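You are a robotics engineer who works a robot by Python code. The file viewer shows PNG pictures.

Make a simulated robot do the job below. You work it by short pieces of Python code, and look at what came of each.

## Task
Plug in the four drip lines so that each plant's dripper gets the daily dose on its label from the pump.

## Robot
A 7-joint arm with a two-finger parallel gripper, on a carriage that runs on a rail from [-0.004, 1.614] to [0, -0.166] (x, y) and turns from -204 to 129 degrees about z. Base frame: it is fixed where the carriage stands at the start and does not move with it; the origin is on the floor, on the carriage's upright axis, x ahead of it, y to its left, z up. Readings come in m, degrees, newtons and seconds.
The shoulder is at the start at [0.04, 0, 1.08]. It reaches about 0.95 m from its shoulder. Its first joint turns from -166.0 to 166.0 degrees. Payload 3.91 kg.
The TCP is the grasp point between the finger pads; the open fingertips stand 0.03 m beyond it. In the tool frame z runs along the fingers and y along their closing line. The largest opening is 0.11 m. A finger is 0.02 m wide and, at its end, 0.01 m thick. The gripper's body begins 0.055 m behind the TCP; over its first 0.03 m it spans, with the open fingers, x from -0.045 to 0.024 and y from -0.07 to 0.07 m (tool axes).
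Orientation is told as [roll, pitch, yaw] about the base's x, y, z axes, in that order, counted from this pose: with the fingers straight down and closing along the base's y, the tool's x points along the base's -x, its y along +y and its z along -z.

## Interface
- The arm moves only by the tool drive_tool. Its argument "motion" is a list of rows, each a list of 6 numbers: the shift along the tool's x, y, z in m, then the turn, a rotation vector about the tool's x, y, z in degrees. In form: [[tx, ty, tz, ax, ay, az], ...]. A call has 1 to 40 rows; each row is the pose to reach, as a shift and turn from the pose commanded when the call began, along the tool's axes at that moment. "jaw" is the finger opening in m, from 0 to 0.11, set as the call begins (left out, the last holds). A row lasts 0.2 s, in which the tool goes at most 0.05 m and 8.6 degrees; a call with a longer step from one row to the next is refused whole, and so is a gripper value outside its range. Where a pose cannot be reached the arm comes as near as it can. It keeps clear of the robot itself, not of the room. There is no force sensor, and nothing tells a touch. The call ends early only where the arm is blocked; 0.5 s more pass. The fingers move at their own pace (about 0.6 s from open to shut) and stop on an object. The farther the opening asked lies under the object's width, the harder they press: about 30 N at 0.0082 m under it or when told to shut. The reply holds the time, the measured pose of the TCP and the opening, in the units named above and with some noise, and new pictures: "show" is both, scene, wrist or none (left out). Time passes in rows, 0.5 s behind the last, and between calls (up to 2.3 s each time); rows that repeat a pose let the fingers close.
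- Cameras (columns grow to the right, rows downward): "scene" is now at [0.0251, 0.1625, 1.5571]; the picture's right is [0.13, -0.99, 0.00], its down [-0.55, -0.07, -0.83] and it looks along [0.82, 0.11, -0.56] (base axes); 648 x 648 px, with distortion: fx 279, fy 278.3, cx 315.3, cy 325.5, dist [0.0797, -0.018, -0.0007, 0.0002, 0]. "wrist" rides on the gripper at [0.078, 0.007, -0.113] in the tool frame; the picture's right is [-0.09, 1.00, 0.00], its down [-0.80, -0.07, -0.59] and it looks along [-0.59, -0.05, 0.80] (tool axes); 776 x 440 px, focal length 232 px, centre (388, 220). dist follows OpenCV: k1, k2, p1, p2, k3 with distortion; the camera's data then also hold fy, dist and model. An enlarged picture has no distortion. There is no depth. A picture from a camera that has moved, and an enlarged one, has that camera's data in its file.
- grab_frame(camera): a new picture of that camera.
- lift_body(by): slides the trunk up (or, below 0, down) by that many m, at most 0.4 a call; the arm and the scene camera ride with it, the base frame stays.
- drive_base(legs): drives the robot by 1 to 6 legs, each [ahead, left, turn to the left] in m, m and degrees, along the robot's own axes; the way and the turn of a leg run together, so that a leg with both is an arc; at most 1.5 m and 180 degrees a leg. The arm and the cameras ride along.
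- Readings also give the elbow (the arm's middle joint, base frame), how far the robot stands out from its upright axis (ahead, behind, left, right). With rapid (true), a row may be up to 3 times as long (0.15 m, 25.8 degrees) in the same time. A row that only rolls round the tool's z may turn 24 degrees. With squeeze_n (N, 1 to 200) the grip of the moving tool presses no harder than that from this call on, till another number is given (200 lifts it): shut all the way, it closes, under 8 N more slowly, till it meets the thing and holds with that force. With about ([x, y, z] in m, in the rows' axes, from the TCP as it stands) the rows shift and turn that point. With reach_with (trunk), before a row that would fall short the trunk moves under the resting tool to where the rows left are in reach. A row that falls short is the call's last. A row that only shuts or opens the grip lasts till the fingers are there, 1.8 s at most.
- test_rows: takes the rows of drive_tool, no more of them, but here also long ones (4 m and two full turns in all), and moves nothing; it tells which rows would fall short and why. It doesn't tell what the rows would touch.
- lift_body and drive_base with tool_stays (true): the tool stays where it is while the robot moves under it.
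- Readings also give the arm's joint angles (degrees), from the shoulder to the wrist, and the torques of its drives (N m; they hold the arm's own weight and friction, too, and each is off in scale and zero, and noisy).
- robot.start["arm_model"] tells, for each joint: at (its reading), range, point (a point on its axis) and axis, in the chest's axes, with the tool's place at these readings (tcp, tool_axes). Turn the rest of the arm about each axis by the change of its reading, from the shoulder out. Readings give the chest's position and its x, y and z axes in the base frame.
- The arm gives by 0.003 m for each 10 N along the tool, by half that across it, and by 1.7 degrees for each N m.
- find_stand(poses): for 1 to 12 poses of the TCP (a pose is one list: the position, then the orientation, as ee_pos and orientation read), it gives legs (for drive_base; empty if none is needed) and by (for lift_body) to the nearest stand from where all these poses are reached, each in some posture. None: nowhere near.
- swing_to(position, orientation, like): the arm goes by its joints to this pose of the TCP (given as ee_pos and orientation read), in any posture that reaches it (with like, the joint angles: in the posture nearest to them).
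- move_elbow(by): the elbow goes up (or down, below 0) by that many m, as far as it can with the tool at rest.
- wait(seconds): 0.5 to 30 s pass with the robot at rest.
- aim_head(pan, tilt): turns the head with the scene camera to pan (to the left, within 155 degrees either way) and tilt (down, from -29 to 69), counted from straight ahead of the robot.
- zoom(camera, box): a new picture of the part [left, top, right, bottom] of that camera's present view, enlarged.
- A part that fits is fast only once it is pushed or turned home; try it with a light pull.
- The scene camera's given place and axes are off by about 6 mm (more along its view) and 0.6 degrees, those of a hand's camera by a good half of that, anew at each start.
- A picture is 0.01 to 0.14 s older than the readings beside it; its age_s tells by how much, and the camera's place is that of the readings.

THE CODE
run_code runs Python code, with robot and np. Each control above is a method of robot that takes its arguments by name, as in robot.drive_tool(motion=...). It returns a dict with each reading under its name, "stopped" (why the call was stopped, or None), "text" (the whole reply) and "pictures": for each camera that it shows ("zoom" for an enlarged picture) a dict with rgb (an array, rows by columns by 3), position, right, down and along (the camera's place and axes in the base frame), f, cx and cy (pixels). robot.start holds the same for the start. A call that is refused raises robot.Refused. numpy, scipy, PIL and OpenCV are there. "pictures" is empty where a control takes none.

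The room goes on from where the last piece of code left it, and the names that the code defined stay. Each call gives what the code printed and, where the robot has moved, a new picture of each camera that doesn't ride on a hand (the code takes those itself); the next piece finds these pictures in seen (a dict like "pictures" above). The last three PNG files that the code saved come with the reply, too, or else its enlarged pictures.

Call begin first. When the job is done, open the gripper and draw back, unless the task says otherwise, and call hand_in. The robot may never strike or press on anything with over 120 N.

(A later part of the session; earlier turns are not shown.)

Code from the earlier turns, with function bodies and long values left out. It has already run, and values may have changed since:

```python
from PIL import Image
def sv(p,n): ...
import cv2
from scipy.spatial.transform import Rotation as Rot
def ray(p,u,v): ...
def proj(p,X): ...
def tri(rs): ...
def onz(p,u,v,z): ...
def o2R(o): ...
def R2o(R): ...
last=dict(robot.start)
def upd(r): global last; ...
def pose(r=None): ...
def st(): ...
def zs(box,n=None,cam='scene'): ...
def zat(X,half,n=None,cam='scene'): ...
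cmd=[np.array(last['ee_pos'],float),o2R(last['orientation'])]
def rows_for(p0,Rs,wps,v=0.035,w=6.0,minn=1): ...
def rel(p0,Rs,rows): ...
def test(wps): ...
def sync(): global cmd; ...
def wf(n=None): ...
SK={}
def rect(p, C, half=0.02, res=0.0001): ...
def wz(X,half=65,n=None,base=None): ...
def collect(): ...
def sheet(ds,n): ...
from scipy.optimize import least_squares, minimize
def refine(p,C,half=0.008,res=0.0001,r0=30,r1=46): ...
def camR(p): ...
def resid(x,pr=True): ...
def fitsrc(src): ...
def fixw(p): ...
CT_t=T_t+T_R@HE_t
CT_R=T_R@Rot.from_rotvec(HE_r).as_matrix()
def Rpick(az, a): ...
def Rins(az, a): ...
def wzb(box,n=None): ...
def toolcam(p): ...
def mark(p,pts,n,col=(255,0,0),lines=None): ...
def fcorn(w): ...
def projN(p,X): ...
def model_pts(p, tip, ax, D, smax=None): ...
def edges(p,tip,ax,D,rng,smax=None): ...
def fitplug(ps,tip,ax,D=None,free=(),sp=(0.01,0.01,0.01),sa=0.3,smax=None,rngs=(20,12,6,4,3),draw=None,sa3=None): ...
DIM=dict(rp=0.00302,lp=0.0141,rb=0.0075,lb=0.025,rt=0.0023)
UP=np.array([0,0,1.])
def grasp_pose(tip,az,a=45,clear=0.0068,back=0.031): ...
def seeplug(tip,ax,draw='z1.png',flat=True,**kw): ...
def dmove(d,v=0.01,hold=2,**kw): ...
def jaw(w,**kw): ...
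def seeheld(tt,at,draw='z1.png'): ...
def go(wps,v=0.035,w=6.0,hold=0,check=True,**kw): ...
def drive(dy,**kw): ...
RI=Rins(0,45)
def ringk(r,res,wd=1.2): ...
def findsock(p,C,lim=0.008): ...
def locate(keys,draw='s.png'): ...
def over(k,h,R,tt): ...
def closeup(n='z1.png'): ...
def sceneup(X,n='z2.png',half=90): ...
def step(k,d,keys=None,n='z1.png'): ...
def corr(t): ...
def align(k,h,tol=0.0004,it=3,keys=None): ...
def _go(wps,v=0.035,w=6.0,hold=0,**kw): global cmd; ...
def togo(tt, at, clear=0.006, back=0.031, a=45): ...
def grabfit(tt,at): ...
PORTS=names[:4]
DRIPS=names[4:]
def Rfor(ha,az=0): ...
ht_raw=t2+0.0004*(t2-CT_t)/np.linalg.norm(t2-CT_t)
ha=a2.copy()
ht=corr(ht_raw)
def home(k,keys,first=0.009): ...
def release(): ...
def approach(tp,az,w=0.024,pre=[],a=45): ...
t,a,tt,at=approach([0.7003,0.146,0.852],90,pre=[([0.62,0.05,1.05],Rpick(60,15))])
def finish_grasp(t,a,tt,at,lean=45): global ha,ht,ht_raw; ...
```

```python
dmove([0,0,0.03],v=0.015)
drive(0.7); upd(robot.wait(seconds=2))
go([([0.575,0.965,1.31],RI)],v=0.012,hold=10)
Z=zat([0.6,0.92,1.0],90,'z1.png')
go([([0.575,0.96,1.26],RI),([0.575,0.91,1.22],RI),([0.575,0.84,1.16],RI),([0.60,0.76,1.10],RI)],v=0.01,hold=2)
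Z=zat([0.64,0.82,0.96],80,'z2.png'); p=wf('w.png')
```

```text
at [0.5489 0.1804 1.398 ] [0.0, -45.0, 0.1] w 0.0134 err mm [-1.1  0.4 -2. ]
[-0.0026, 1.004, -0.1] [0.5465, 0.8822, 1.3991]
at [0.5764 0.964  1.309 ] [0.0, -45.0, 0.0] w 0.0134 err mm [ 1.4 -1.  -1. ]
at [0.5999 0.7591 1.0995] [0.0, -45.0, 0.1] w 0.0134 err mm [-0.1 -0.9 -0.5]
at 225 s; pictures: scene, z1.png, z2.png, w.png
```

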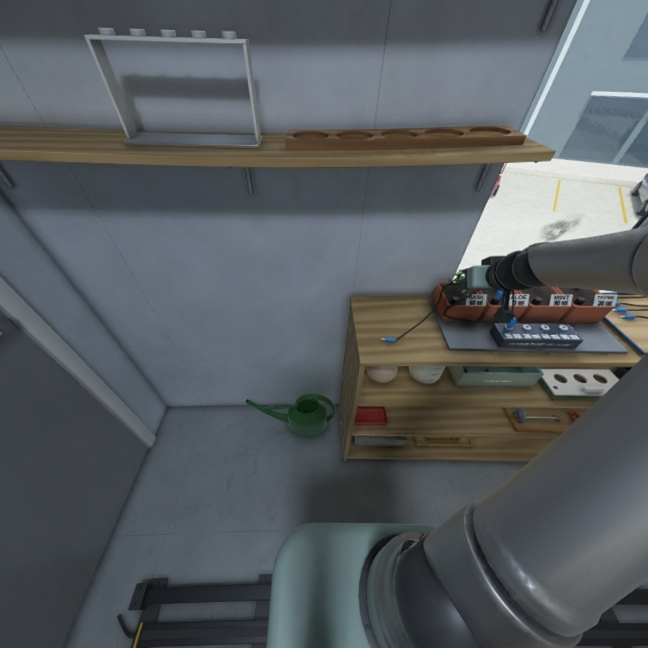

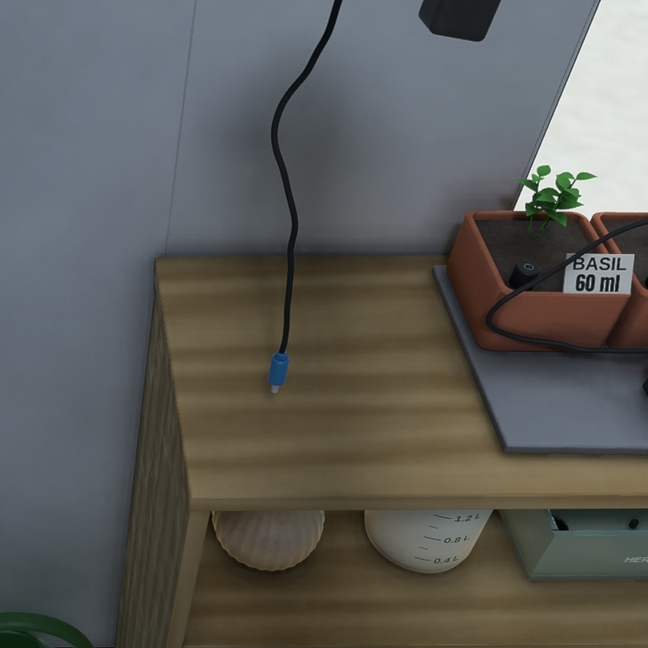

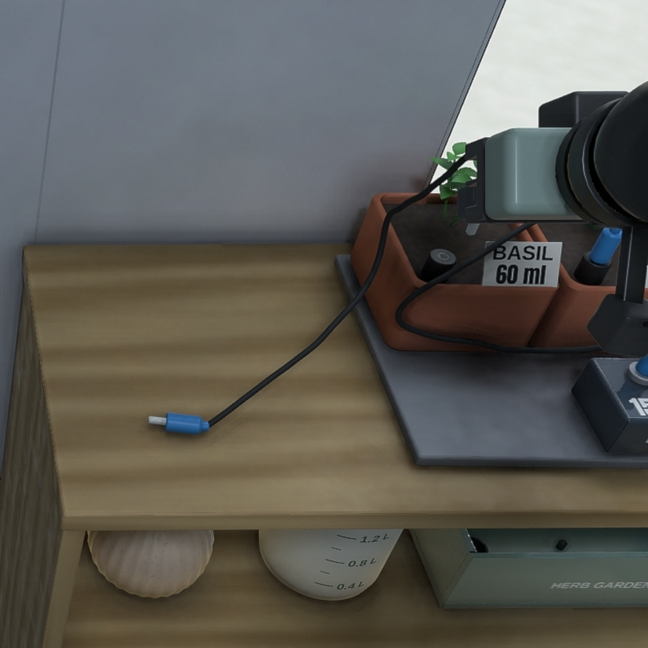

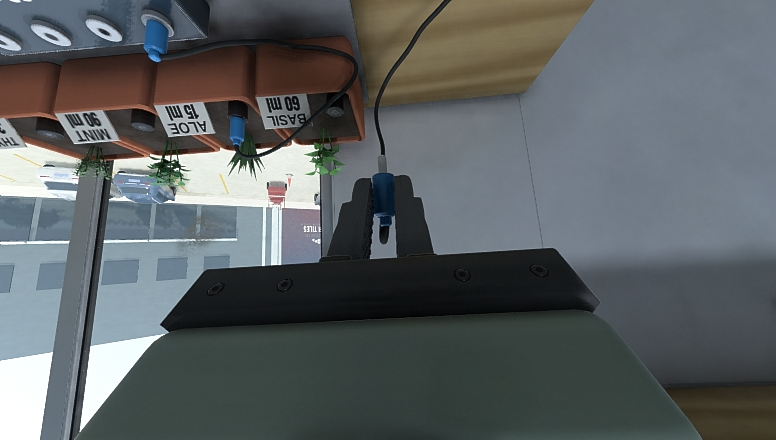

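```python
OCC={'aloe','p15'}
def findplug(q,C,rngs=(25,12,6,4)):
    C=np.array(C,float); v=C-q['position']; v/=np.linalg.norm(v); b1=np.cross(v,UP); b1/=np.linalg.norm(b1); b2=np.cross(b1,v)
    D=dict(DIM); D['rb']=0.0076; ax=-UP; x=np.zeros(2)
    tipf=lambda x: C+x[0]*b1+x[1]*b2-UP*0.0141
    for rg in rngs:
        e,n,w=edges(q,tipf(x),ax,D,rg,0.012); w=w&(model_pts(q,tipf(x),ax,D,0.012)[2]==1)
        s=least_squares(lambda x: np.r_[((projN(q,model_pts(q,tipf(x),ax,D,0.012)[0])-e)*n).sum(1)*w/0.7,x/0.003],x,x_scale=1e-4,loss='soft_l1'); x=s.x
    return C+x[0]*b1+x[1]*b2,b1,b2,tipf(x),D
def locate(keys,draw='s.png',skip=()):
    b=fixw(wf()); ob=[]; tiles=[]
    for k in keys:
        u,v=proj(b,SK[k])
        if not(15<u<761 and 8<v<260): continue
        uu=np.clip(u,65,711); vv=np.clip(v,37,403)
        q=wzb([uu-65,vv-37,uu+65,vv+37]); Rq=np.c_[q['right'],q['down'],q['along']]
        if k in OCC:
            C,b1,b2,tp_,D=findplug(q,SK[k]); Wm=np.array([Rq.T@b1/0.0006,Rq.T@b2/0.003,np.zeros(3)])
            im=q['rgb'].copy(); P_,_,K_=model_pts(q,tp_,-UP,D,0.012)
            for uv in projN(q,P_[K_==1])-0.5: cv2.circle(im,(int(uv[0]*16),int(uv[1]*16)),24,(255,0,0),-1,cv2.LINE_AA,4)
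            c0=projN(q,C+UP*0.006); t=cv2.getRectSubPix(im,(260,260),(float(c0[0]),float(c0[1]))); t=cv2.resize(t,(200,200),interpolation=cv2.INTER_AREA)
        else:
            C,s=findsock(q,SK[k]); Wm=np.eye(3)/0.0003
            t=rect(q,C,0.014,0.00014).copy(); cv2.circle(t,(1592,1592),int(16*0.0048/0.00014),(255,0,0),1,cv2.LINE_AA,4)
        c=Rq.T@(C-q['position']); ob.append((k,c/np.linalg.norm(c),Wm)); cv2.putText(t,k,(2,14),0,0.5,(255,255,0)); tiles.append(t)
    o0=b['position']; Rc0=np.c_[b['right'],b['down'],b['along']]
    def rs(x):
        o=o0+x[:3]; Rc=Rot.from_rotvec(x[3:]).as_matrix()@Rc0; out=[]
        for k,c,Wm in ob:
            q=Rc.T@(SK[k]-o); out+=list(Wm@(q/np.linalg.norm(q)-c))
        return np.r_[out,x[:3]/0.0015,x[3:]/0.0015]
    s=least_squares(rs,np.zeros(6),x_scale=1e-3,loss='soft_l1'); s=least_squares(rs,s.x,x_scale=1e-3,loss='cauchy'); x=s.x
    o=o0+x[:3]; Rc=Rot.from_rotvec(x[3:]).as_matrix()@Rc0
    Rt=Rc@CT_R.T; Pt=o-Rt@CT_t
    print('locate: res',{k:round(float(np.linalg.norm(s.fun[3*i:3*i+3])),1) for i,(k,c,_) in enumerate(ob)},'TCP',Pt,'vs read mm',np.round((Pt-pose()[0])*1000,1),'rot',np.round(np.degrees(x[3:]),2))
    if draw: Image.fromarray(np.hstack(tiles)).save(draw)
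    return Pt,Rt
def reheld(n='z2.png'):
    global ht,ht_raw,ha
    t2,a2=seeheld(ht_raw,ha,n); d=(t2-CT_t)/np.linalg.norm(t2-CT_t)
    ht_raw=CT_t+d*np.linalg.norm(ht_raw-CT_t); ht=corr(ht_raw); ha=np.array([(ha[0]+a2[0])/2,a2[1],(ha[2]+a2[2])/2]); ha/=np.linalg.norm(ha)
RJ=Rfor(ha)
go([(over('basil',0.07,RJ,ht),RJ),(over('basil',0.02,RJ,ht),RJ)],v=0.012,hold=3)
reheld(); Pt,Rt=locate(DRIPS); print((Pt+Rt@ht-SK['basil'])*1000); p=wf('w.png')
```

```text
at [0.7138 0.6938 1.0034] [-0.7, -45.1, 0.5] w 0.0134 err mm [-0.4 -2.5 -1.2]
tip [0.0172 0.0004 0.0478] ax [0.7243 0.0039 0.6895] med px 0.05 {}
  lean 43.59 side 0.22
locate: res {'mint': 0.1, 'aloe': 0.1, 'basil': 0.0} TCP [0.7138 0.6939 1.0036] vs read mm [-0.   0.1  0.2] rot [-0.01  0.01 -0.01]
[-0.4571 -2.5812 18.9458]
at 230 s; pictures: scene, z2.png, s.png, w.png
```

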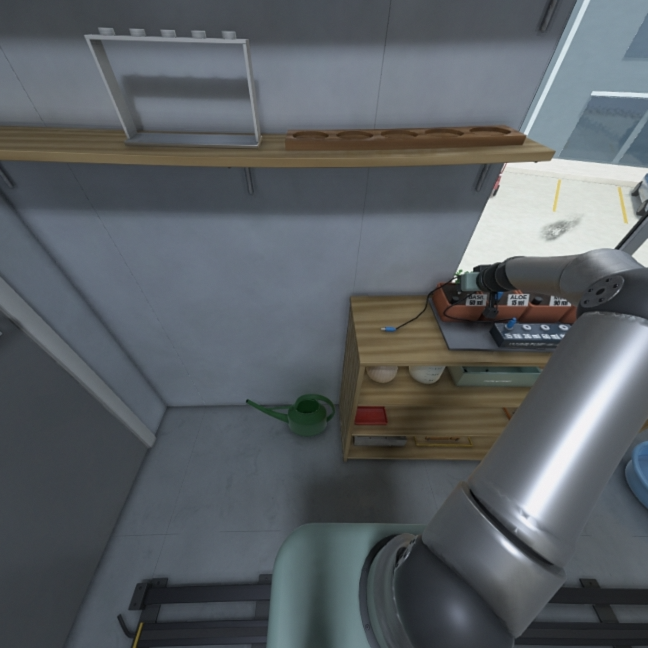

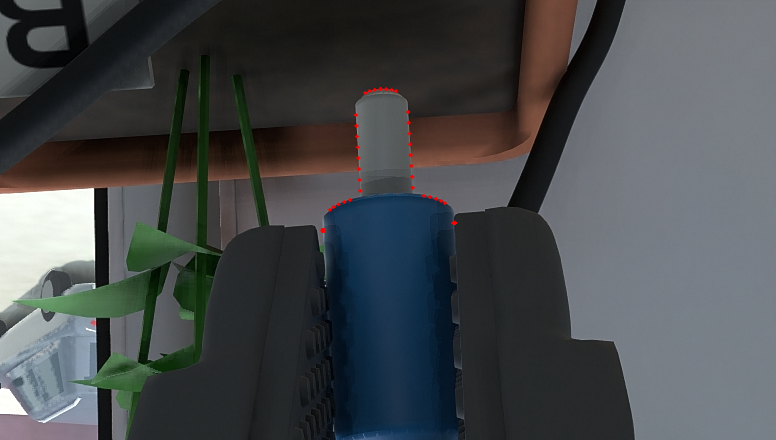

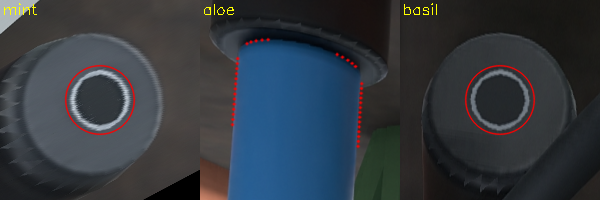

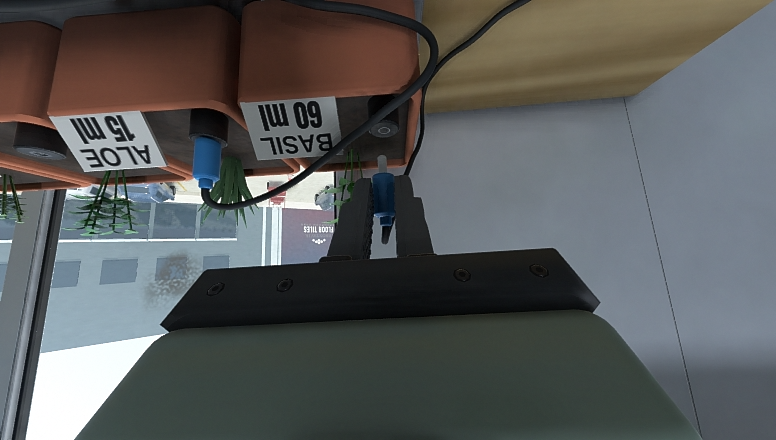

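```python
e=Pt+Rt@ht-SK['basil']; dmove(-e+[0,0,0.0045],v=0.006)
e=align('basil',0.004,keys=DRIPS,tol=0.0003)
step('basil',[-e[0],-e[1],-0.0075-e[2]],keys=['mint','aloe']);
```

```text
at [0.7128 0.6972 0.9893] [-0.8, -45.0, 0.4] w 0.0134 err mm [-1.9 -1.7 -0.8]
locate: res {'mint': 0.1, 'aloe': 0.1, 'basil': 0.0} TCP [0.7142 0.6974 0.99  ] vs read mm [1.4 0.2 0.7] rot [-0.04 -0.01  0.03]
   e mm [-0.11  0.9   1.35] pin [-0.0126 -0.0062 -0.9999]
at [0.7139 0.6969 0.9889] [-0.8, -45.0, 0.4] w 0.0134 err mm [-0.9 -1.1  0.1]
locate: res {'mint': 0.2, 'aloe': 0.4, 'basil': 0.1} TCP [0.7143 0.6958 0.9885] vs read mm [ 0.4 -1.1 -0.4] rot [-0.02  0.    0.05]
   e mm [ 0.01 -0.68 -0.17] pin [-0.0122 -0.0063 -0.9999]
at [0.7148 0.6977 0.9889] [-0.8, -45.0, 0.5] w 0.0134 err mm [ 0.  -1.  -0.1]
locate: res {'mint': 0.1, 'aloe': 0.1, 'basil': 0.0} TCP [0.7141 0.6969 0.9885] vs read mm [-0.7 -0.8 -0.4] rot [-0.02  0.   -0.  ]
   e mm [-0.18  0.44 -0.16] pin [-0.0122 -0.0058 -0.9999]
at [0.7148 0.6977 0.9889] [-0.8, -45.0, 0.5] w 0.0134 err mm [-0.1 -0.5 -0.2]
at [0.7145 0.6963 0.9829] [-0.7, -45.1, 0.4] w 0.0134 err mm [-0.6 -1.5  1.1]
locate: res {'mint': 0.1, 'aloe': 0.4} TCP [0.7146 0.696  0.9831] vs read mm [ 0.1 -0.3  0.2] rot [-0.01 -0.    0.  ]
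tip-socket mm [ 0.4 -0.4 -1.6] tq [1.71, -21.36, 2.32, -6.85, 0.11, -0.7, 0.02]
at 237 s; pictures: scene, s.png, z1.png
```

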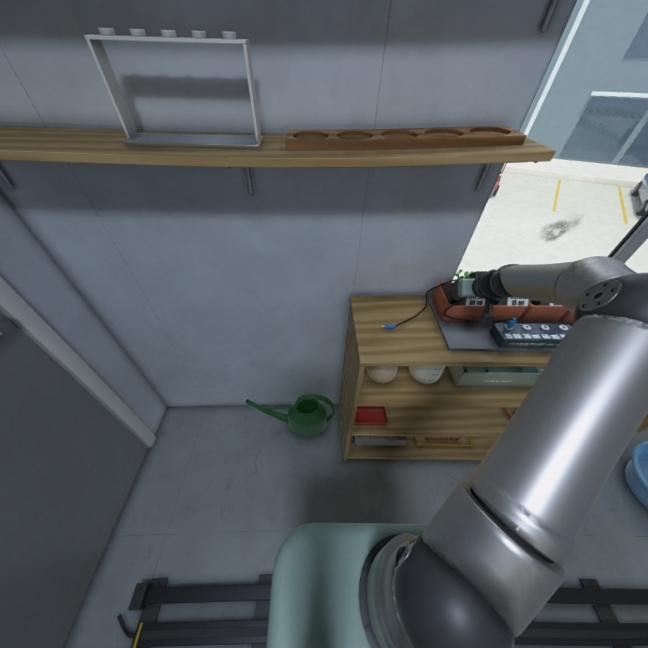

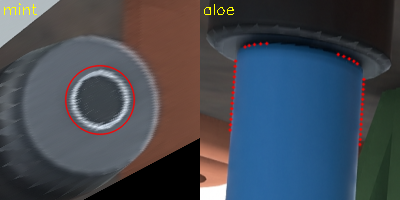

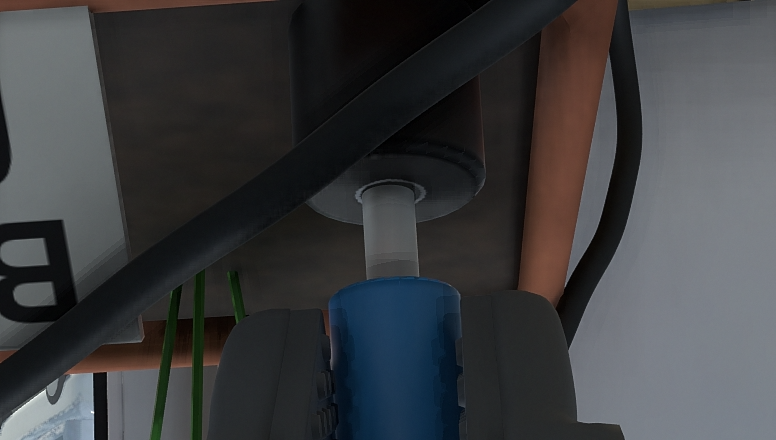

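```python
Pt,Rt=step('basil',[-0.0002,0.0004,-0.004],keys=['mint','aloe'],n='z3.png')
if (Pt+Rt@ht-SK['basil'])[2]<-0.003:
    z,lag=home('basil',['mint','aloe'],first=0.006)
```

```text
at [0.7142 0.6966 0.9788] [-0.6, -45.2, 0.4] w 0.0134 err mm [-0.7 -1.6  1. ]
locate: res {'mint': 0.0, 'aloe': 0.1} TCP [0.7141 0.6964 0.9785] vs read mm [-0.1 -0.2 -0.3] rot [-0.  0.  0.]
tip-socket mm [-0.1 -0.  -6.1] tq [1.84, -21.01, 1.43, -6.77, 0.01, -0.47, 0.03]
at [0.7131 0.6971 0.9748] [-0.8, -45.6, 0.4] w 0.0134 err mm [-1.8 -1.1  3. ]
locate: res {'mint': 0.1, 'aloe': 0.1} TCP [0.7139 0.6965 0.9752] vs read mm [ 0.8 -0.6  0.4] rot [-0.01 -0.    0.02]
tip-socket mm [ 0.1 -0.  -9.3] tq [1.77, -17.21, 0.89, -4.41, -0.1, -0.03, 0.02]
at [0.7142 0.6971 0.972 ] [-0.7, -45.5, 0.4] w 0.0134 err mm [-0.7 -1.1  3.2]
locate: res {'mint': 0.1, 'aloe': 0.4} TCP [0.7142 0.6962 0.9724] vs read mm [ 0.  -0.9  0.4] rot [-0.    0.    0.02]
tip-socket mm [  0.4  -0.2 -12.1] tq [1.86, -17.37, 0.31, -5.25, -0.14, -0.17, 0.0]
   lag 3.6
at [0.714  0.6966 0.9707] [-0.9, -45.5, 0.5] w 0.0134 err mm [-0.9 -1.6  4.9]
locate: res {'mint': 0.1, 'aloe': 0.3} TCP [0.7138 0.6965 0.9705] vs read mm [-0.2 -0.1 -0.2] rot [-0.    0.    0.01]
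tip-socket mm [ -0.1  -0.  -14. ] tq [1.43, -16.66, 1.18, -3.97, -0.08, 0.11, -0.05]
   lag 4.7
at [0.7139 0.6966 0.9705] [-0.9, -45.9, 0.6] w 0.0134 err mm [-1.  -1.6  7.7]
locate: res {'mint': 0.0, 'aloe': 0.2} TCP [0.7137 0.6964 0.9701] vs read mm [-0.2 -0.2 -0.4] rot [-0.    0.    0.01]
tip-socket mm [  0.2  -0.2 -14.2] tq [1.43, -13.54, -0.09, -2.37, -0.26, 0.54, -0.04]
   lag 7.3
at 242 s; pictures: scene, z3.png, s.png, z1.png
```

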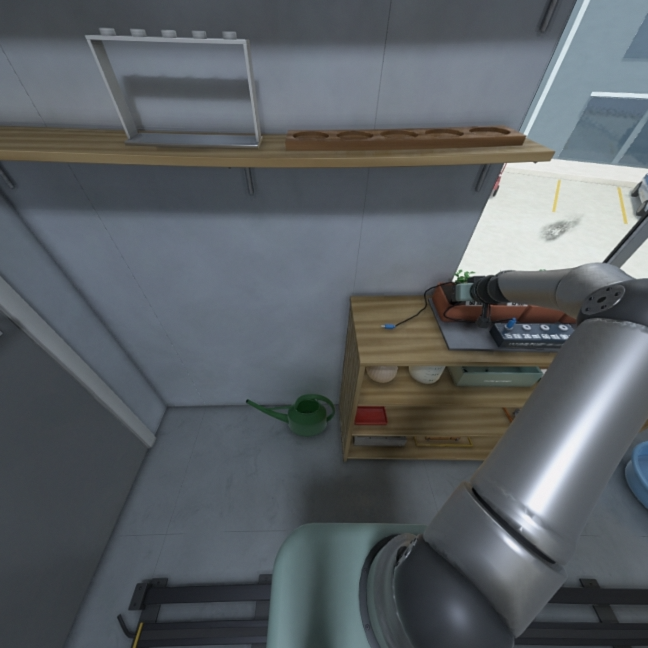

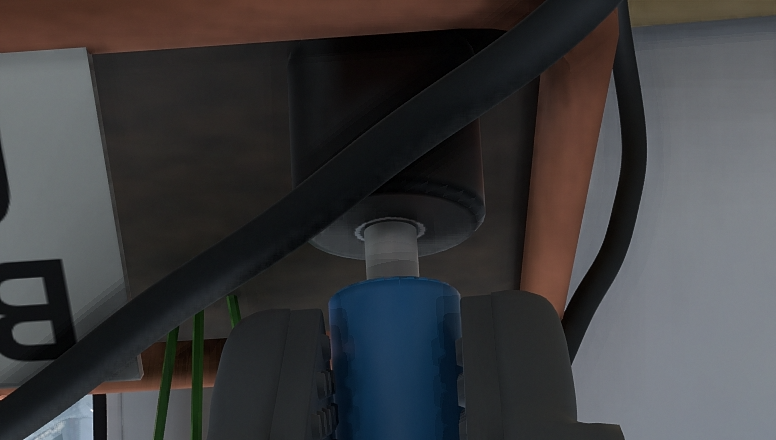

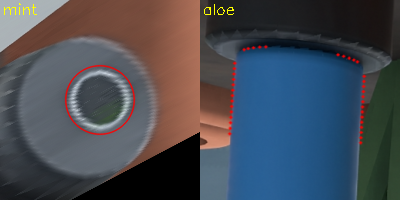

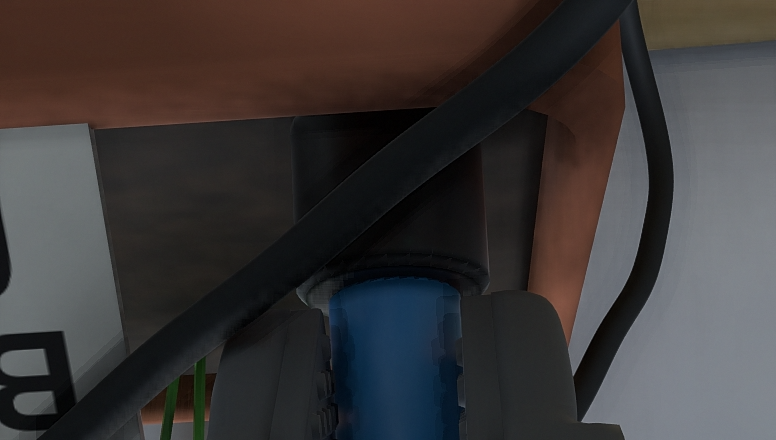

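```python
step('basil',[0,0,lag+0.002],keys=['mint','aloe'],n='z2.png'); OCC.add('basil')
release(); p=wf('w.png'); Z=zat([0.68,0.8,0.9],65,'z1.png')
```

```text
at [0.7145 0.6964 0.9709] [-0.6, -45.0, 0.4] w 0.0134 err mm [-0.4 -1.8 -1.2]
locate: res {'mint': 0.0, 'aloe': 0.2} TCP [0.7142 0.6963 0.9706] vs read mm [-0.3 -0.1 -0.3] rot [ 0.01  0.01 -0.  ]
tip-socket mm [ -0.1  -0.1 -14.1] tq [1.14, -24.89, 3.0, -8.84, 0.21, -1.01, 0.0]
at [0.7144 0.6965 0.9709] [-0.7, -45.2, 0.4] w 0.0134 err mm [-0.5 -1.7  1.8]
width 0.0214 [0.7149, 0.6962, 0.969]
at [0.6236 0.6976 1.0217] [-0.7, -45.2, 0.4] w 0.0214 err mm [ 0.6 -1.1  0.2]
at 249 s; pictures: scene, z2.png, w.png, z1.png
```

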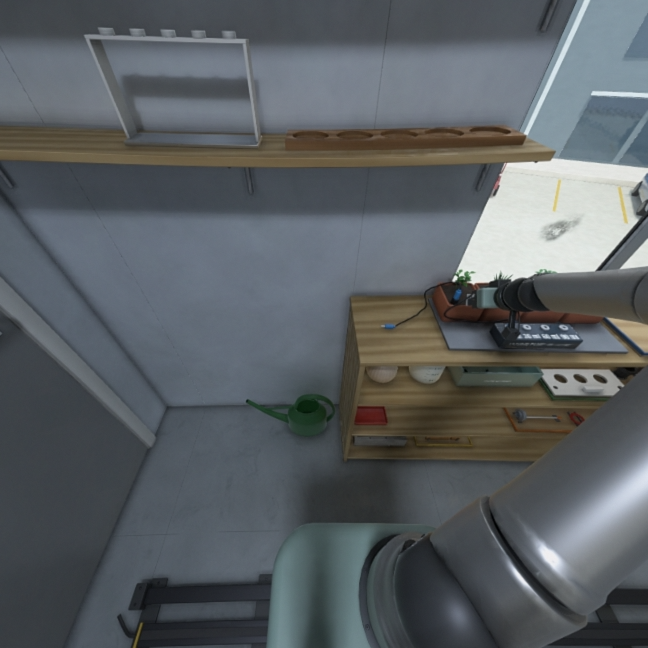

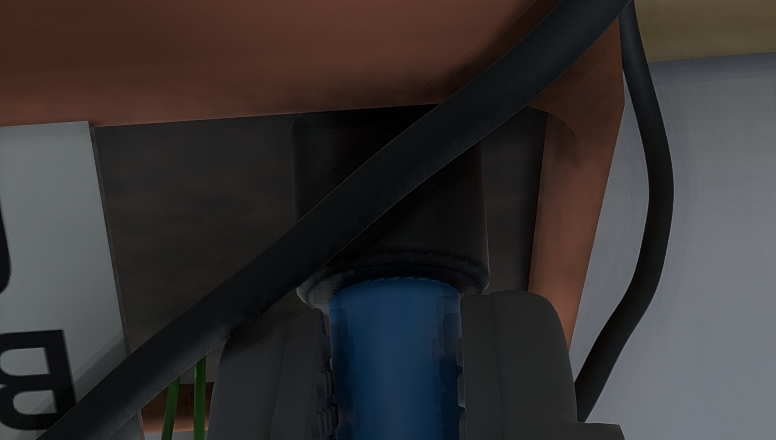

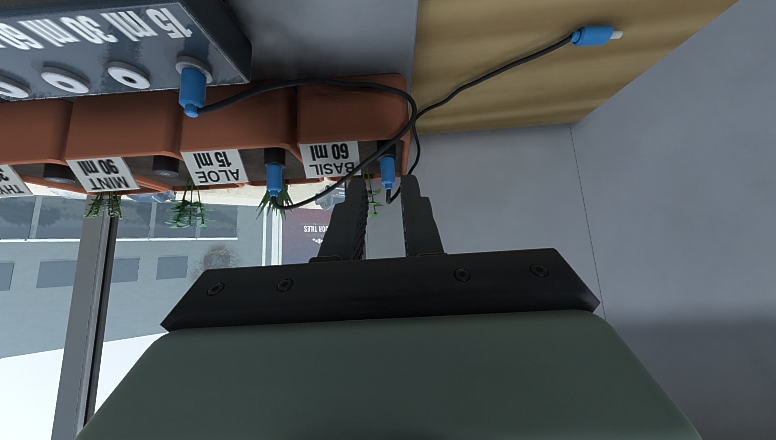

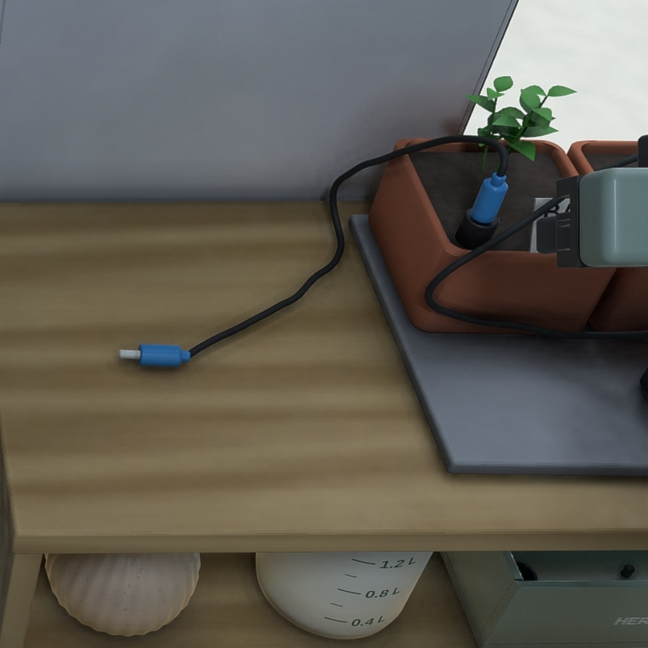

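```python
def rough(Z,a,b,z=0.849):
    tp=onz(Z,*a,z); bk=onz(Z,*b,z); ax=(tp-bk)/np.linalg.norm(tp-bk); az=np.degrees(np.arctan2(ax[1],ax[0])); print(tp,bk,az,np.linalg.norm(tp-bk)); return tp,ax,az
tp,ax,az=rough(Z,(119,354),(190,356))
P,R=grasp_pose(tp,az,a=10,clear=0.006,back=0.036)
go([([0.58,0.76,1.10],Rins(20,45)),([0.62,0.88,1.06],Rpick(70,0)),(P+[0,0,0.05],R)],v=0.03,w=6,hold=3,jaw=0.03); st()
b=fixw(wf('w.png')); print(proj(b,tp))
t,a,tt,at=seeplug(tp,ax,'z1.png')
```

```text
[0.7025 0.9275 0.849 ] [0.7005 0.8784 0.849 ] 87.6453829807639 0.049162750441429086
at [0.7001 0.8961 0.9244] [0.0, 9.7, -92.5] w 0.0307 err mm [-1.1 -0.1  0.1]
{'time_s': 255.9, 'ee_pos': [0.7001, 0.8961, 0.9244], 'orientation': [0.0, 9.7, -92.5], 'width': 0.0307, 'joint angles': [11.4, 56.8, -1.9, 60.0, 12.3, 65.4, 74.6], 'joint torques': [1.14, -24.74, -0.83, -7.59, 0.24, -0.2, 0.06], 'elbow': [0.3696, 0.9359, 1.2563], 'robot x, y, heading': [-0.0026, 1.0044, -0.1], 'chest position': [-0.0018, 1.0061, 1.0802]}
[383.9501 138.5644]
tip [0.6992 0.9284 0.8472] ax [0.0575 0.9983 0.0006] med px 0.07 {}
  tool frame [ 0.0197 -0.0016  0.0822] [0.9857 0.0147 0.1676]
at 256 s; pictures: scene, w.png, z1.png
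```

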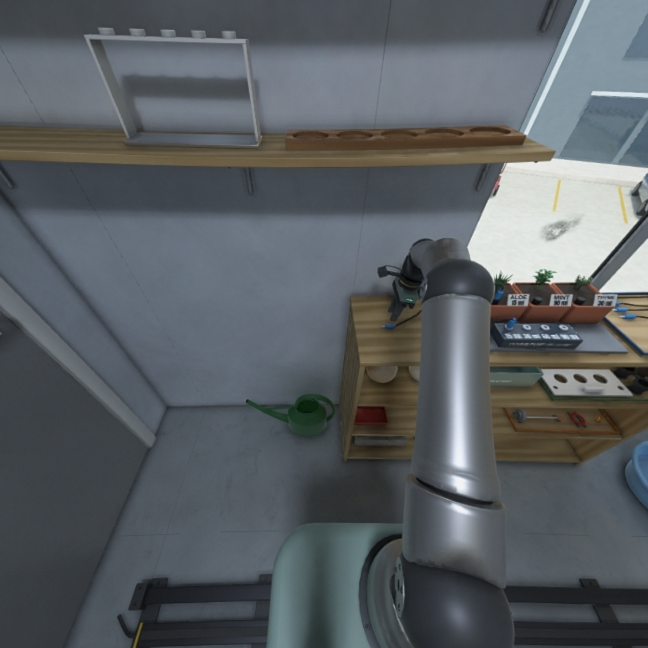

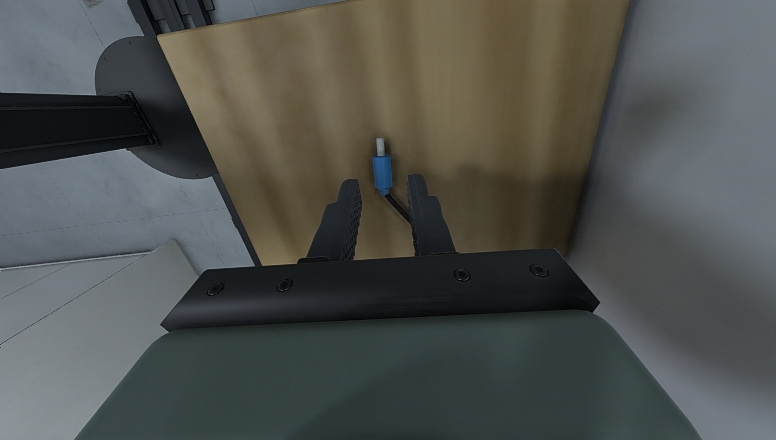

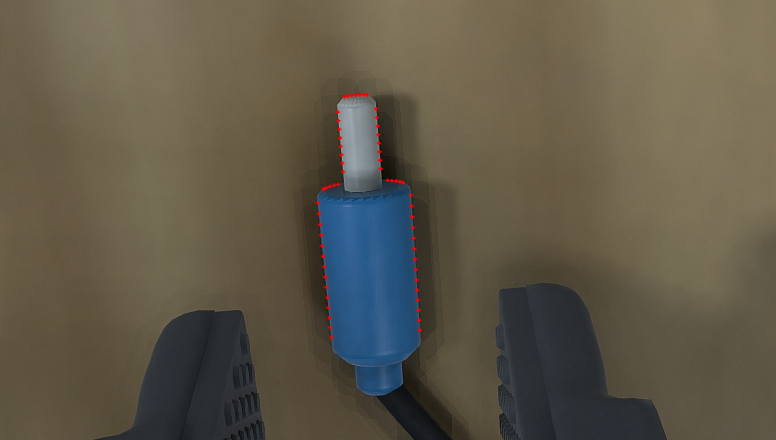

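```python
d=togo(tt,at,clear=0.005,back=0.036,a=10); print(d)
dmove(d,v=0.008); jaw(0.0)
z0=cmd[0][2]
go([(cmd[0]+[0,0,0.006],cmd[1]),([0.62,0.895,z0+0.006],Rpick(92,10)),([0.62,0.895,z0],Rpick(92,10))],v=0.008,hold=2)
jaw(0.026); dmove([0,0,0.05],v=0.012)
b=fixw(wf('w.png')); Z=zat([0.68,0.8,0.9],65,'z1.png')
```

```text
[-0.002   0.0024 -0.0514]
at [0.6987 0.8957 0.8721] [0.0, 9.7, -92.6] w 0.0307 err mm [-0.5 -2.9 -0.8]
width 0.0133 [0.6987, 0.8957, 0.8721]
at [0.62   0.8923 0.8731] [0.0, 10.1, -88.4] w 0.0133 err mm [ 0.  -2.7  0.2]
width 0.0253 [0.62, 0.8923, 0.873]
at [0.6198 0.8924 0.923 ] [0.0, 10.1, -88.4] w 0.0253 err mm [-0.2 -2.6  0.1]
at 263 s; pictures: scene, w.png, z1.png
```

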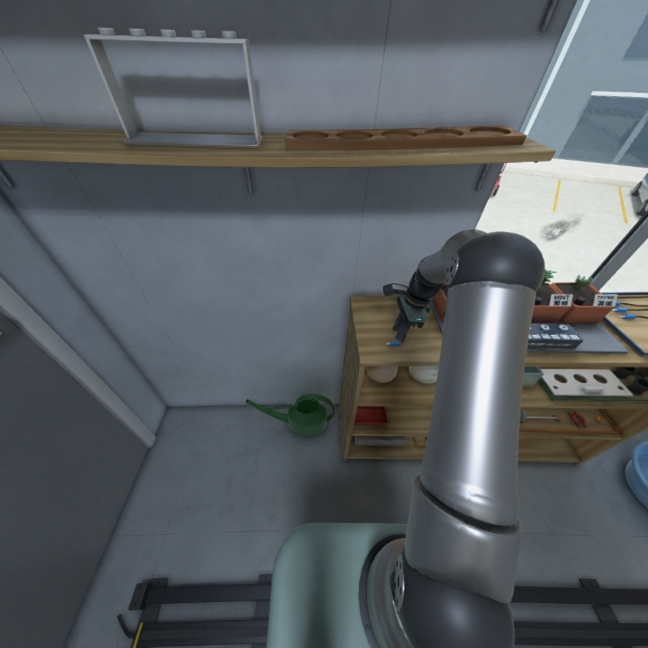

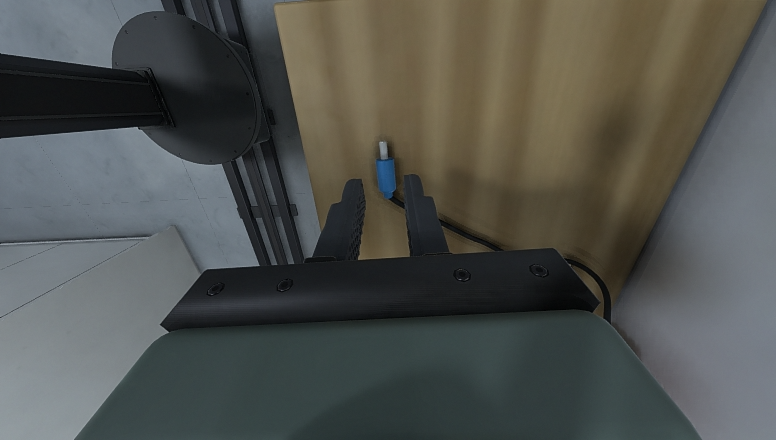

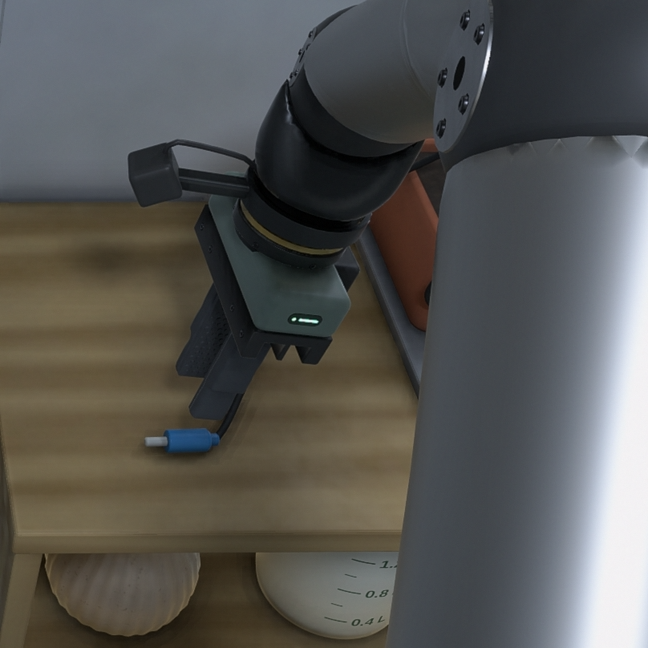

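```python
tp,ax,az=rough(b,(383,142),(389,198))
t,a,tt,at=seeplug(tp,ax,'z1.png')
t,a,tt,at=approach(t,np.degrees(np.arctan2(a[1],a[0])),w=0.026)
finish_grasp(t,a,tt,at)
go([(cmd[0]+[0,0,0.03],cmd[1]),([0.58,0.86,1.03],cmd[1]),([0.54,0.78,1.15],Rpick(50,15))],v=0.015,w=4,hold=2)
Z=zat([0.66,0.72,1.0],70,'z3.png')
```

```text
[0.6197 0.9234 0.849 ] [0.6218 0.8759 0.849 ] 92.57809453661125 0.04750095896711573
tip [0.6195 0.9236 0.8464] ax [-0.036   0.9994  0.0003] med px 0.07 {}
  tool frame [0.0172 0.0005 0.0805] [ 0.9847 -0.0064  0.1742]
at [0.6215 0.8765 0.8888] [-0.3, 44.9, -88.5] w 0.0253 err mm [ 0.4 -1.5  0.4]
tip [0.6194 0.9245 0.8463] ax [-0.0374  0.9993 -0.0022] med px 0.09 {}
  tool frame [0.005  0.0001 0.0637] [ 0.7074 -0.0066  0.7068]
down [ 0.0002  0.003  -0.0194]
at [0.6215 0.8804 0.8684] [-0.3, 44.9, -88.4] w 0.0253 err mm [ 0.2 -0.6 -0.6]
tip [0.6196 0.9252 0.8458] ax [-0.0376  0.9993 -0.0038] med px 0.13 {}
  tool frame [0.0165 0.     0.0474] [ 0.706  -0.0062  0.7081]
left [ 0.0002 -0.0005  0.0003] [1.08, -24.13, 1.49, -6.29, 0.59, 0.25, 0.04]
width 0.0133 [0.6215, 0.8803, 0.8684]
tip [0.0169 0.0003 0.0467] ax [ 0.701  -0.0056  0.7131] med px 0.04 {}
  lean 45.49 side -0.32
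raw tip [0.0166 0.0002 0.0475] held fit [0.0169 0.0003 0.0467]
at [0.5391 0.7794 1.1513] [0.4, 15.1, -130.1] w 0.0133 err mm [-0.9 -0.6  1.3]
at 274 s; pictures: scene, z2.png, z1.png, z3.png
```

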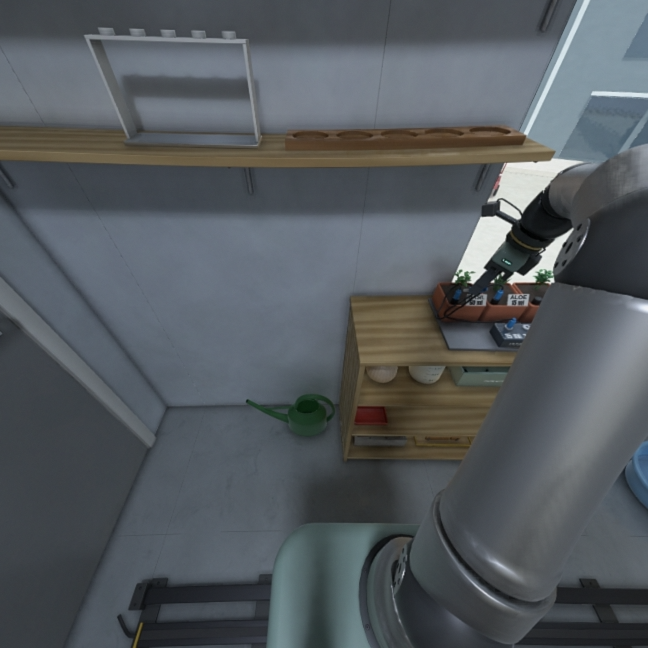

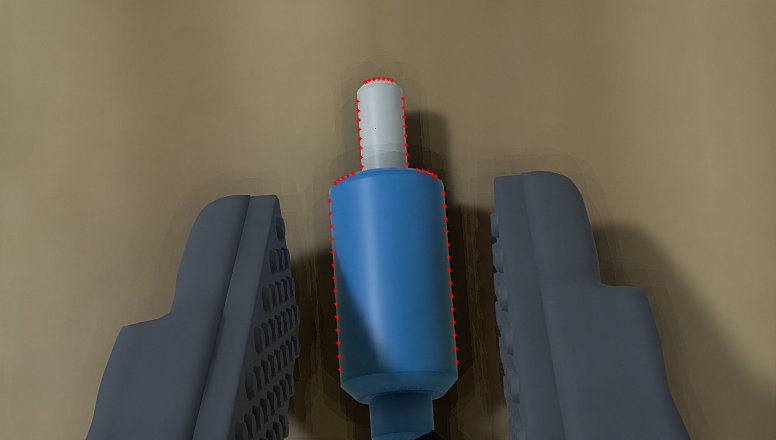

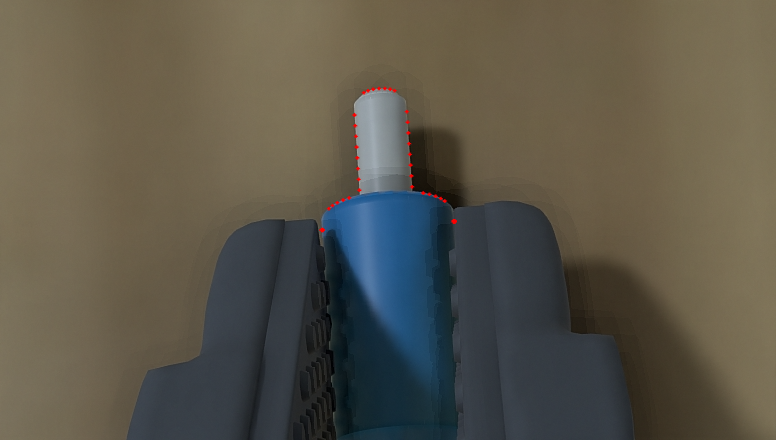

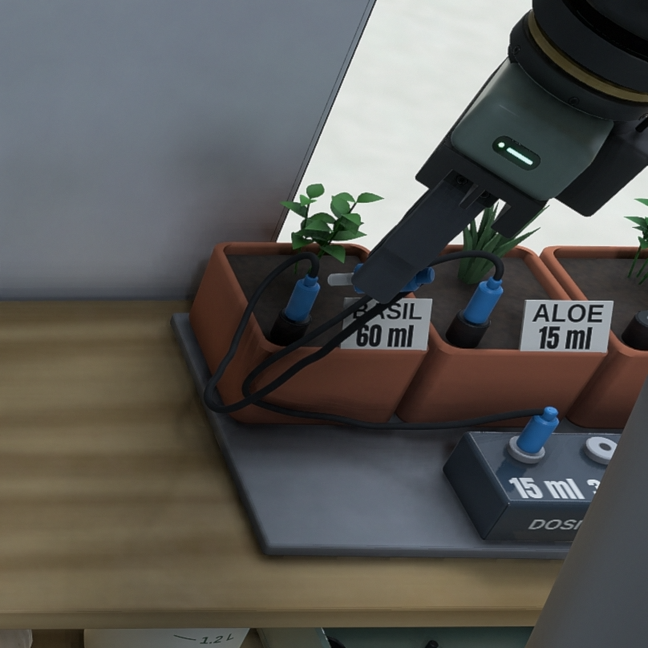

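```python
RJ=Rfor(ha)
go([([0.55,0.66,1.19],RJ)],v=0.015,w=4,hold=2)
Z=zat([0.66,0.66,1.02],70,'z1.png')
go([([0.63,0.50,1.12],RJ),([0.645,0.45,1.04],RJ)],v=0.012,w=4,hold=2)
Z=zat([0.68,0.58,0.96],60,'z2.png'); p=wf('w.png')
```

```text
at [0.5503 0.6585 1.1893] [0.2, -45.0, -0.5] w 0.0133 err mm [ 0.3 -1.5 -0.7]
at [0.6429 0.449  1.041 ] [0.2, -45.0, -0.4] w 0.0133 err mm [-2.1 -1.   1. ]
at 287 s; pictures: scene, z1.png, z2.png, w.png
```

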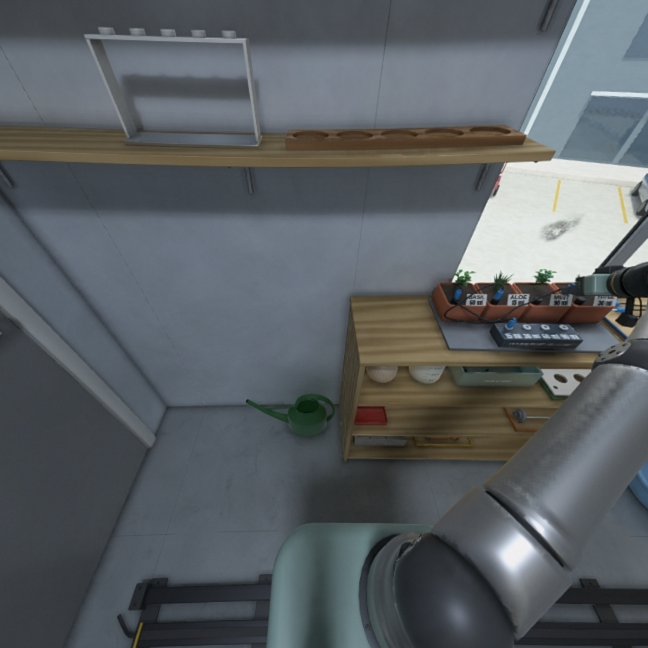

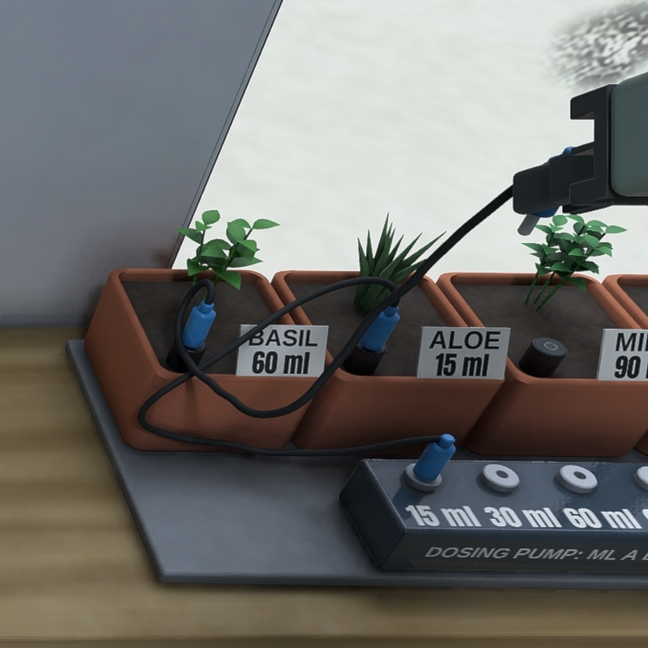

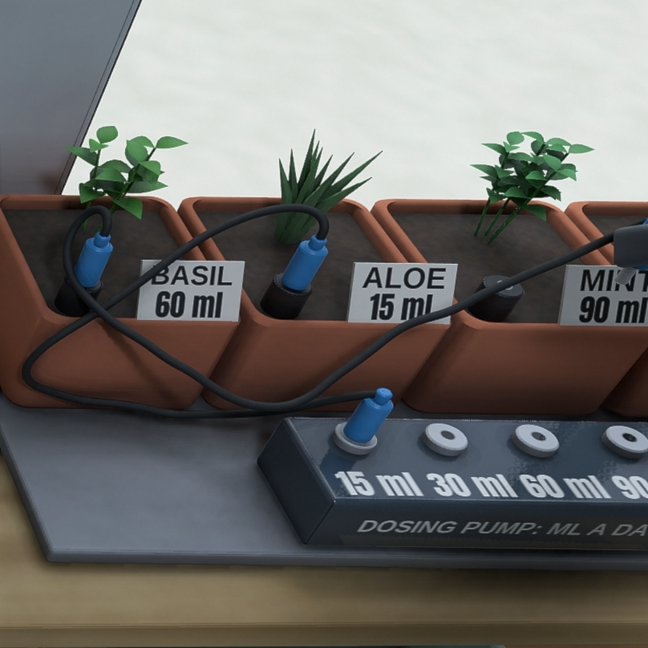

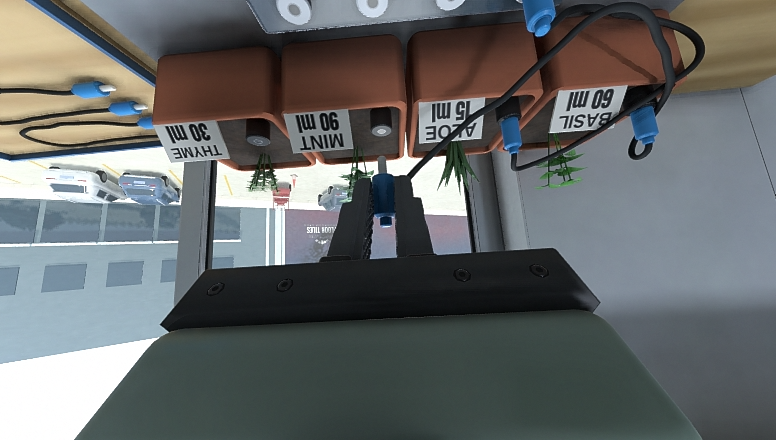

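```python
drive(-0.25,tool_stays=True)
go([(over('p60',0.05,RJ,ht)+[0.008,0,0],RJ),(over('p60',0.012,RJ,ht),RJ)],v=0.012,hold=3)
reheld()
e=align('p60',0.004,keys=PORTS,tol=0.0004)
step('p60',[-e[0]*0.7,-e[1]*0.7,-0.008-e[2]],keys=['p90','p30','p15']);
```

```text
[-0.0037, 0.7558, 0.1] [0.6436, 0.448, 1.0412]
at [0.6221 0.4496 0.9528] [0.2, -45.0, -0.4] w 0.0133 err mm [-0.3 -1.  -0.9]
tip [0.0162 0.0002 0.049 ] ax [0.7169 0.0058 0.6972] med px 0.17 {}
  lean 44.2 side 0.33
locate: res {'p90': 0.2, 'p60': 0.3, 'p30': 0.2, 'p15': 0.2} TCP [0.6219 0.4501 0.9524] vs read mm [-0.2  0.5 -0.4] rot [-0.06  0.    0.01]
   e mm [-0.53 -0.68  6.58] pin [-0.0054  0.0074 -1.    ]
at [0.6232 0.4515 0.947 ] [0.3, -45.0, -0.5] w 0.0133 err mm [ 0.2  0.3 -0.1]
locate: res {'p90': 0.1, 'p60': 0.2, 'p30': 0.3, 'p15': 0.2} TCP [0.6226 0.4511 0.9462] vs read mm [-0.6 -0.4 -0.8] rot [-0.04  0.    0.01]
   e mm [0.17 0.33 0.4 ] pin [-0.0056  0.0076 -1.    ]
at [0.6229 0.4496 0.9386] [0.2, -45.0, -0.5] w 0.0133 err mm [ 0.  -1.4 -0.2]
locate: res {'p90': 0.1, 'p30': 0.1, 'p15': 0.2} TCP [0.6218 0.4508 0.9379] vs read mm [-1.1  1.2 -0.7] rot [-0.01  0.    0.  ]
tip-socket mm [-0.6  0.  -3.9] tq [0.32, -18.8, 3.84, -5.93, 0.11, -0.37, 0.05]
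at 297 s; pictures: scene, z2.png, s.png, z1.png
```

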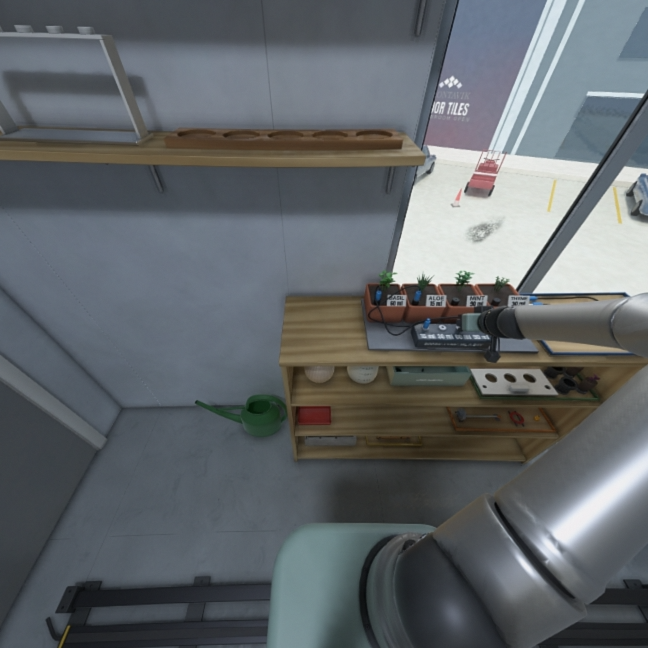

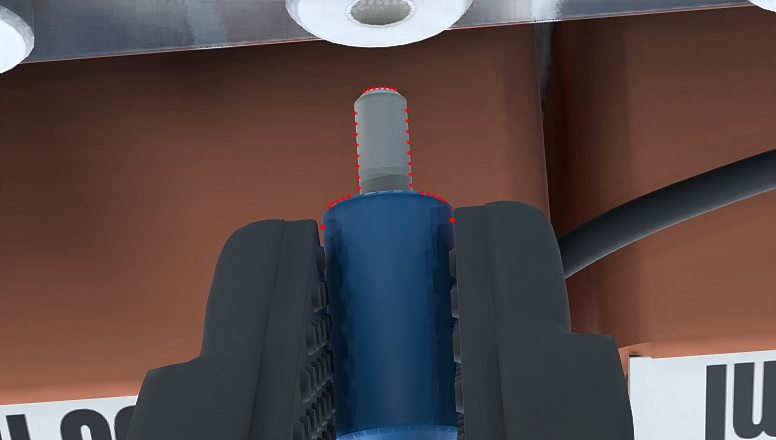

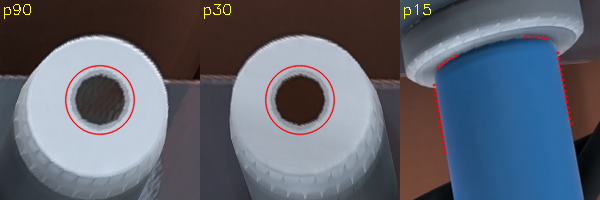

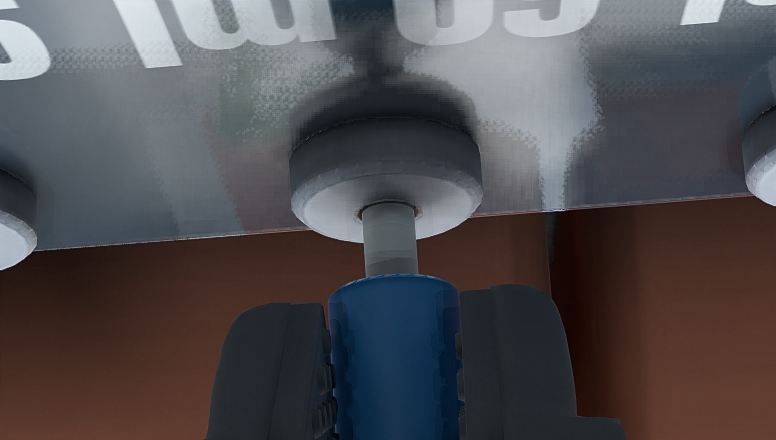

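```python
K=['p90','p30','p15']
z,lag=home('p60',K)
step('p60',[0,0,lag+0.002],keys=K,n='z2.png');
```

```text
at [0.6215 0.4511 0.9334] [0.2, -45.3, -0.4] w 0.0133 err mm [-1.4  0.1  3.6]
locate: res {'p90': 0.1, 'p30': 0.2, 'p15': 0.3} TCP [0.6216 0.4508 0.9324] vs read mm [ 0.1 -0.3 -1. ] rot [-0.04  0.   -0.  ]
tip-socket mm [-0.6  0.  -9.3] tq [0.44, -15.39, 3.02, -4.05, 0.05, -0.14, 0.01]
at [0.6207 0.4511 0.9295] [0.2, -45.3, -0.5] w 0.0133 err mm [-2.2  0.1  2.7]
locate: res {'p90': 0.1, 'p30': 0.1, 'p15': 0.3} TCP [0.6216 0.4509 0.9296] vs read mm [ 0.9 -0.2  0.1] rot [-0.02  0.    0.01]
tip-socket mm [ -0.6   0.  -12.2] tq [0.2, -15.94, 2.84, -4.3, 0.06, -0.14, 0.04]
   lag 2.8
at [0.6215 0.4508 0.9285] [0.4, -45.4, -0.5] w 0.0133 err mm [-1.4 -0.2  4.7]
locate: res {'p90': 0.2, 'p30': 0.2, 'p15': 0.3} TCP [0.6215 0.4507 0.9277] vs read mm [ 0.  -0.1 -0.8] rot [-0.05  0.01  0.  ]
tip-socket mm [ -0.6   0.  -14. ] tq [1.49, -14.69, 2.13, -4.2, -0.02, -0.48, -0.01]
   lag 3.9
at [0.6213 0.4509 0.9284] [0.1, -45.7, -0.5] w 0.0133 err mm [-1.6 -0.1  7.6]
locate: res {'p90': 0.0, 'p30': 0.1, 'p15': 0.3} TCP [0.6214 0.4509 0.9276] vs read mm [ 0.1 -0.  -0.8] rot [-0.    0.01  0.01]
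tip-socket mm [ -0.6   0.  -14.1] tq [1.13, -11.02, 0.19, -1.49, -0.07, 0.05, -0.05]
   lag 6.8
at [0.6218 0.4508 0.9287] [0.4, -44.9, -0.7] w 0.0133 err mm [-1.1 -0.2 -0.9]
locate: res {'p90': 0.1, 'p30': 0.3, 'p15': 0.5} TCP [0.6218 0.4507 0.9279] vs read mm [ 0.  -0.1 -0.8] rot [-0.03  0.01  0.02]
tip-socket mm [ -0.7   0.1 -14. ] tq [0.89, -20.29, 4.36, -7.24, 0.07, -0.91, 0.0]
at 303 s; pictures: scene, z1.png, s.png, z2.png
```

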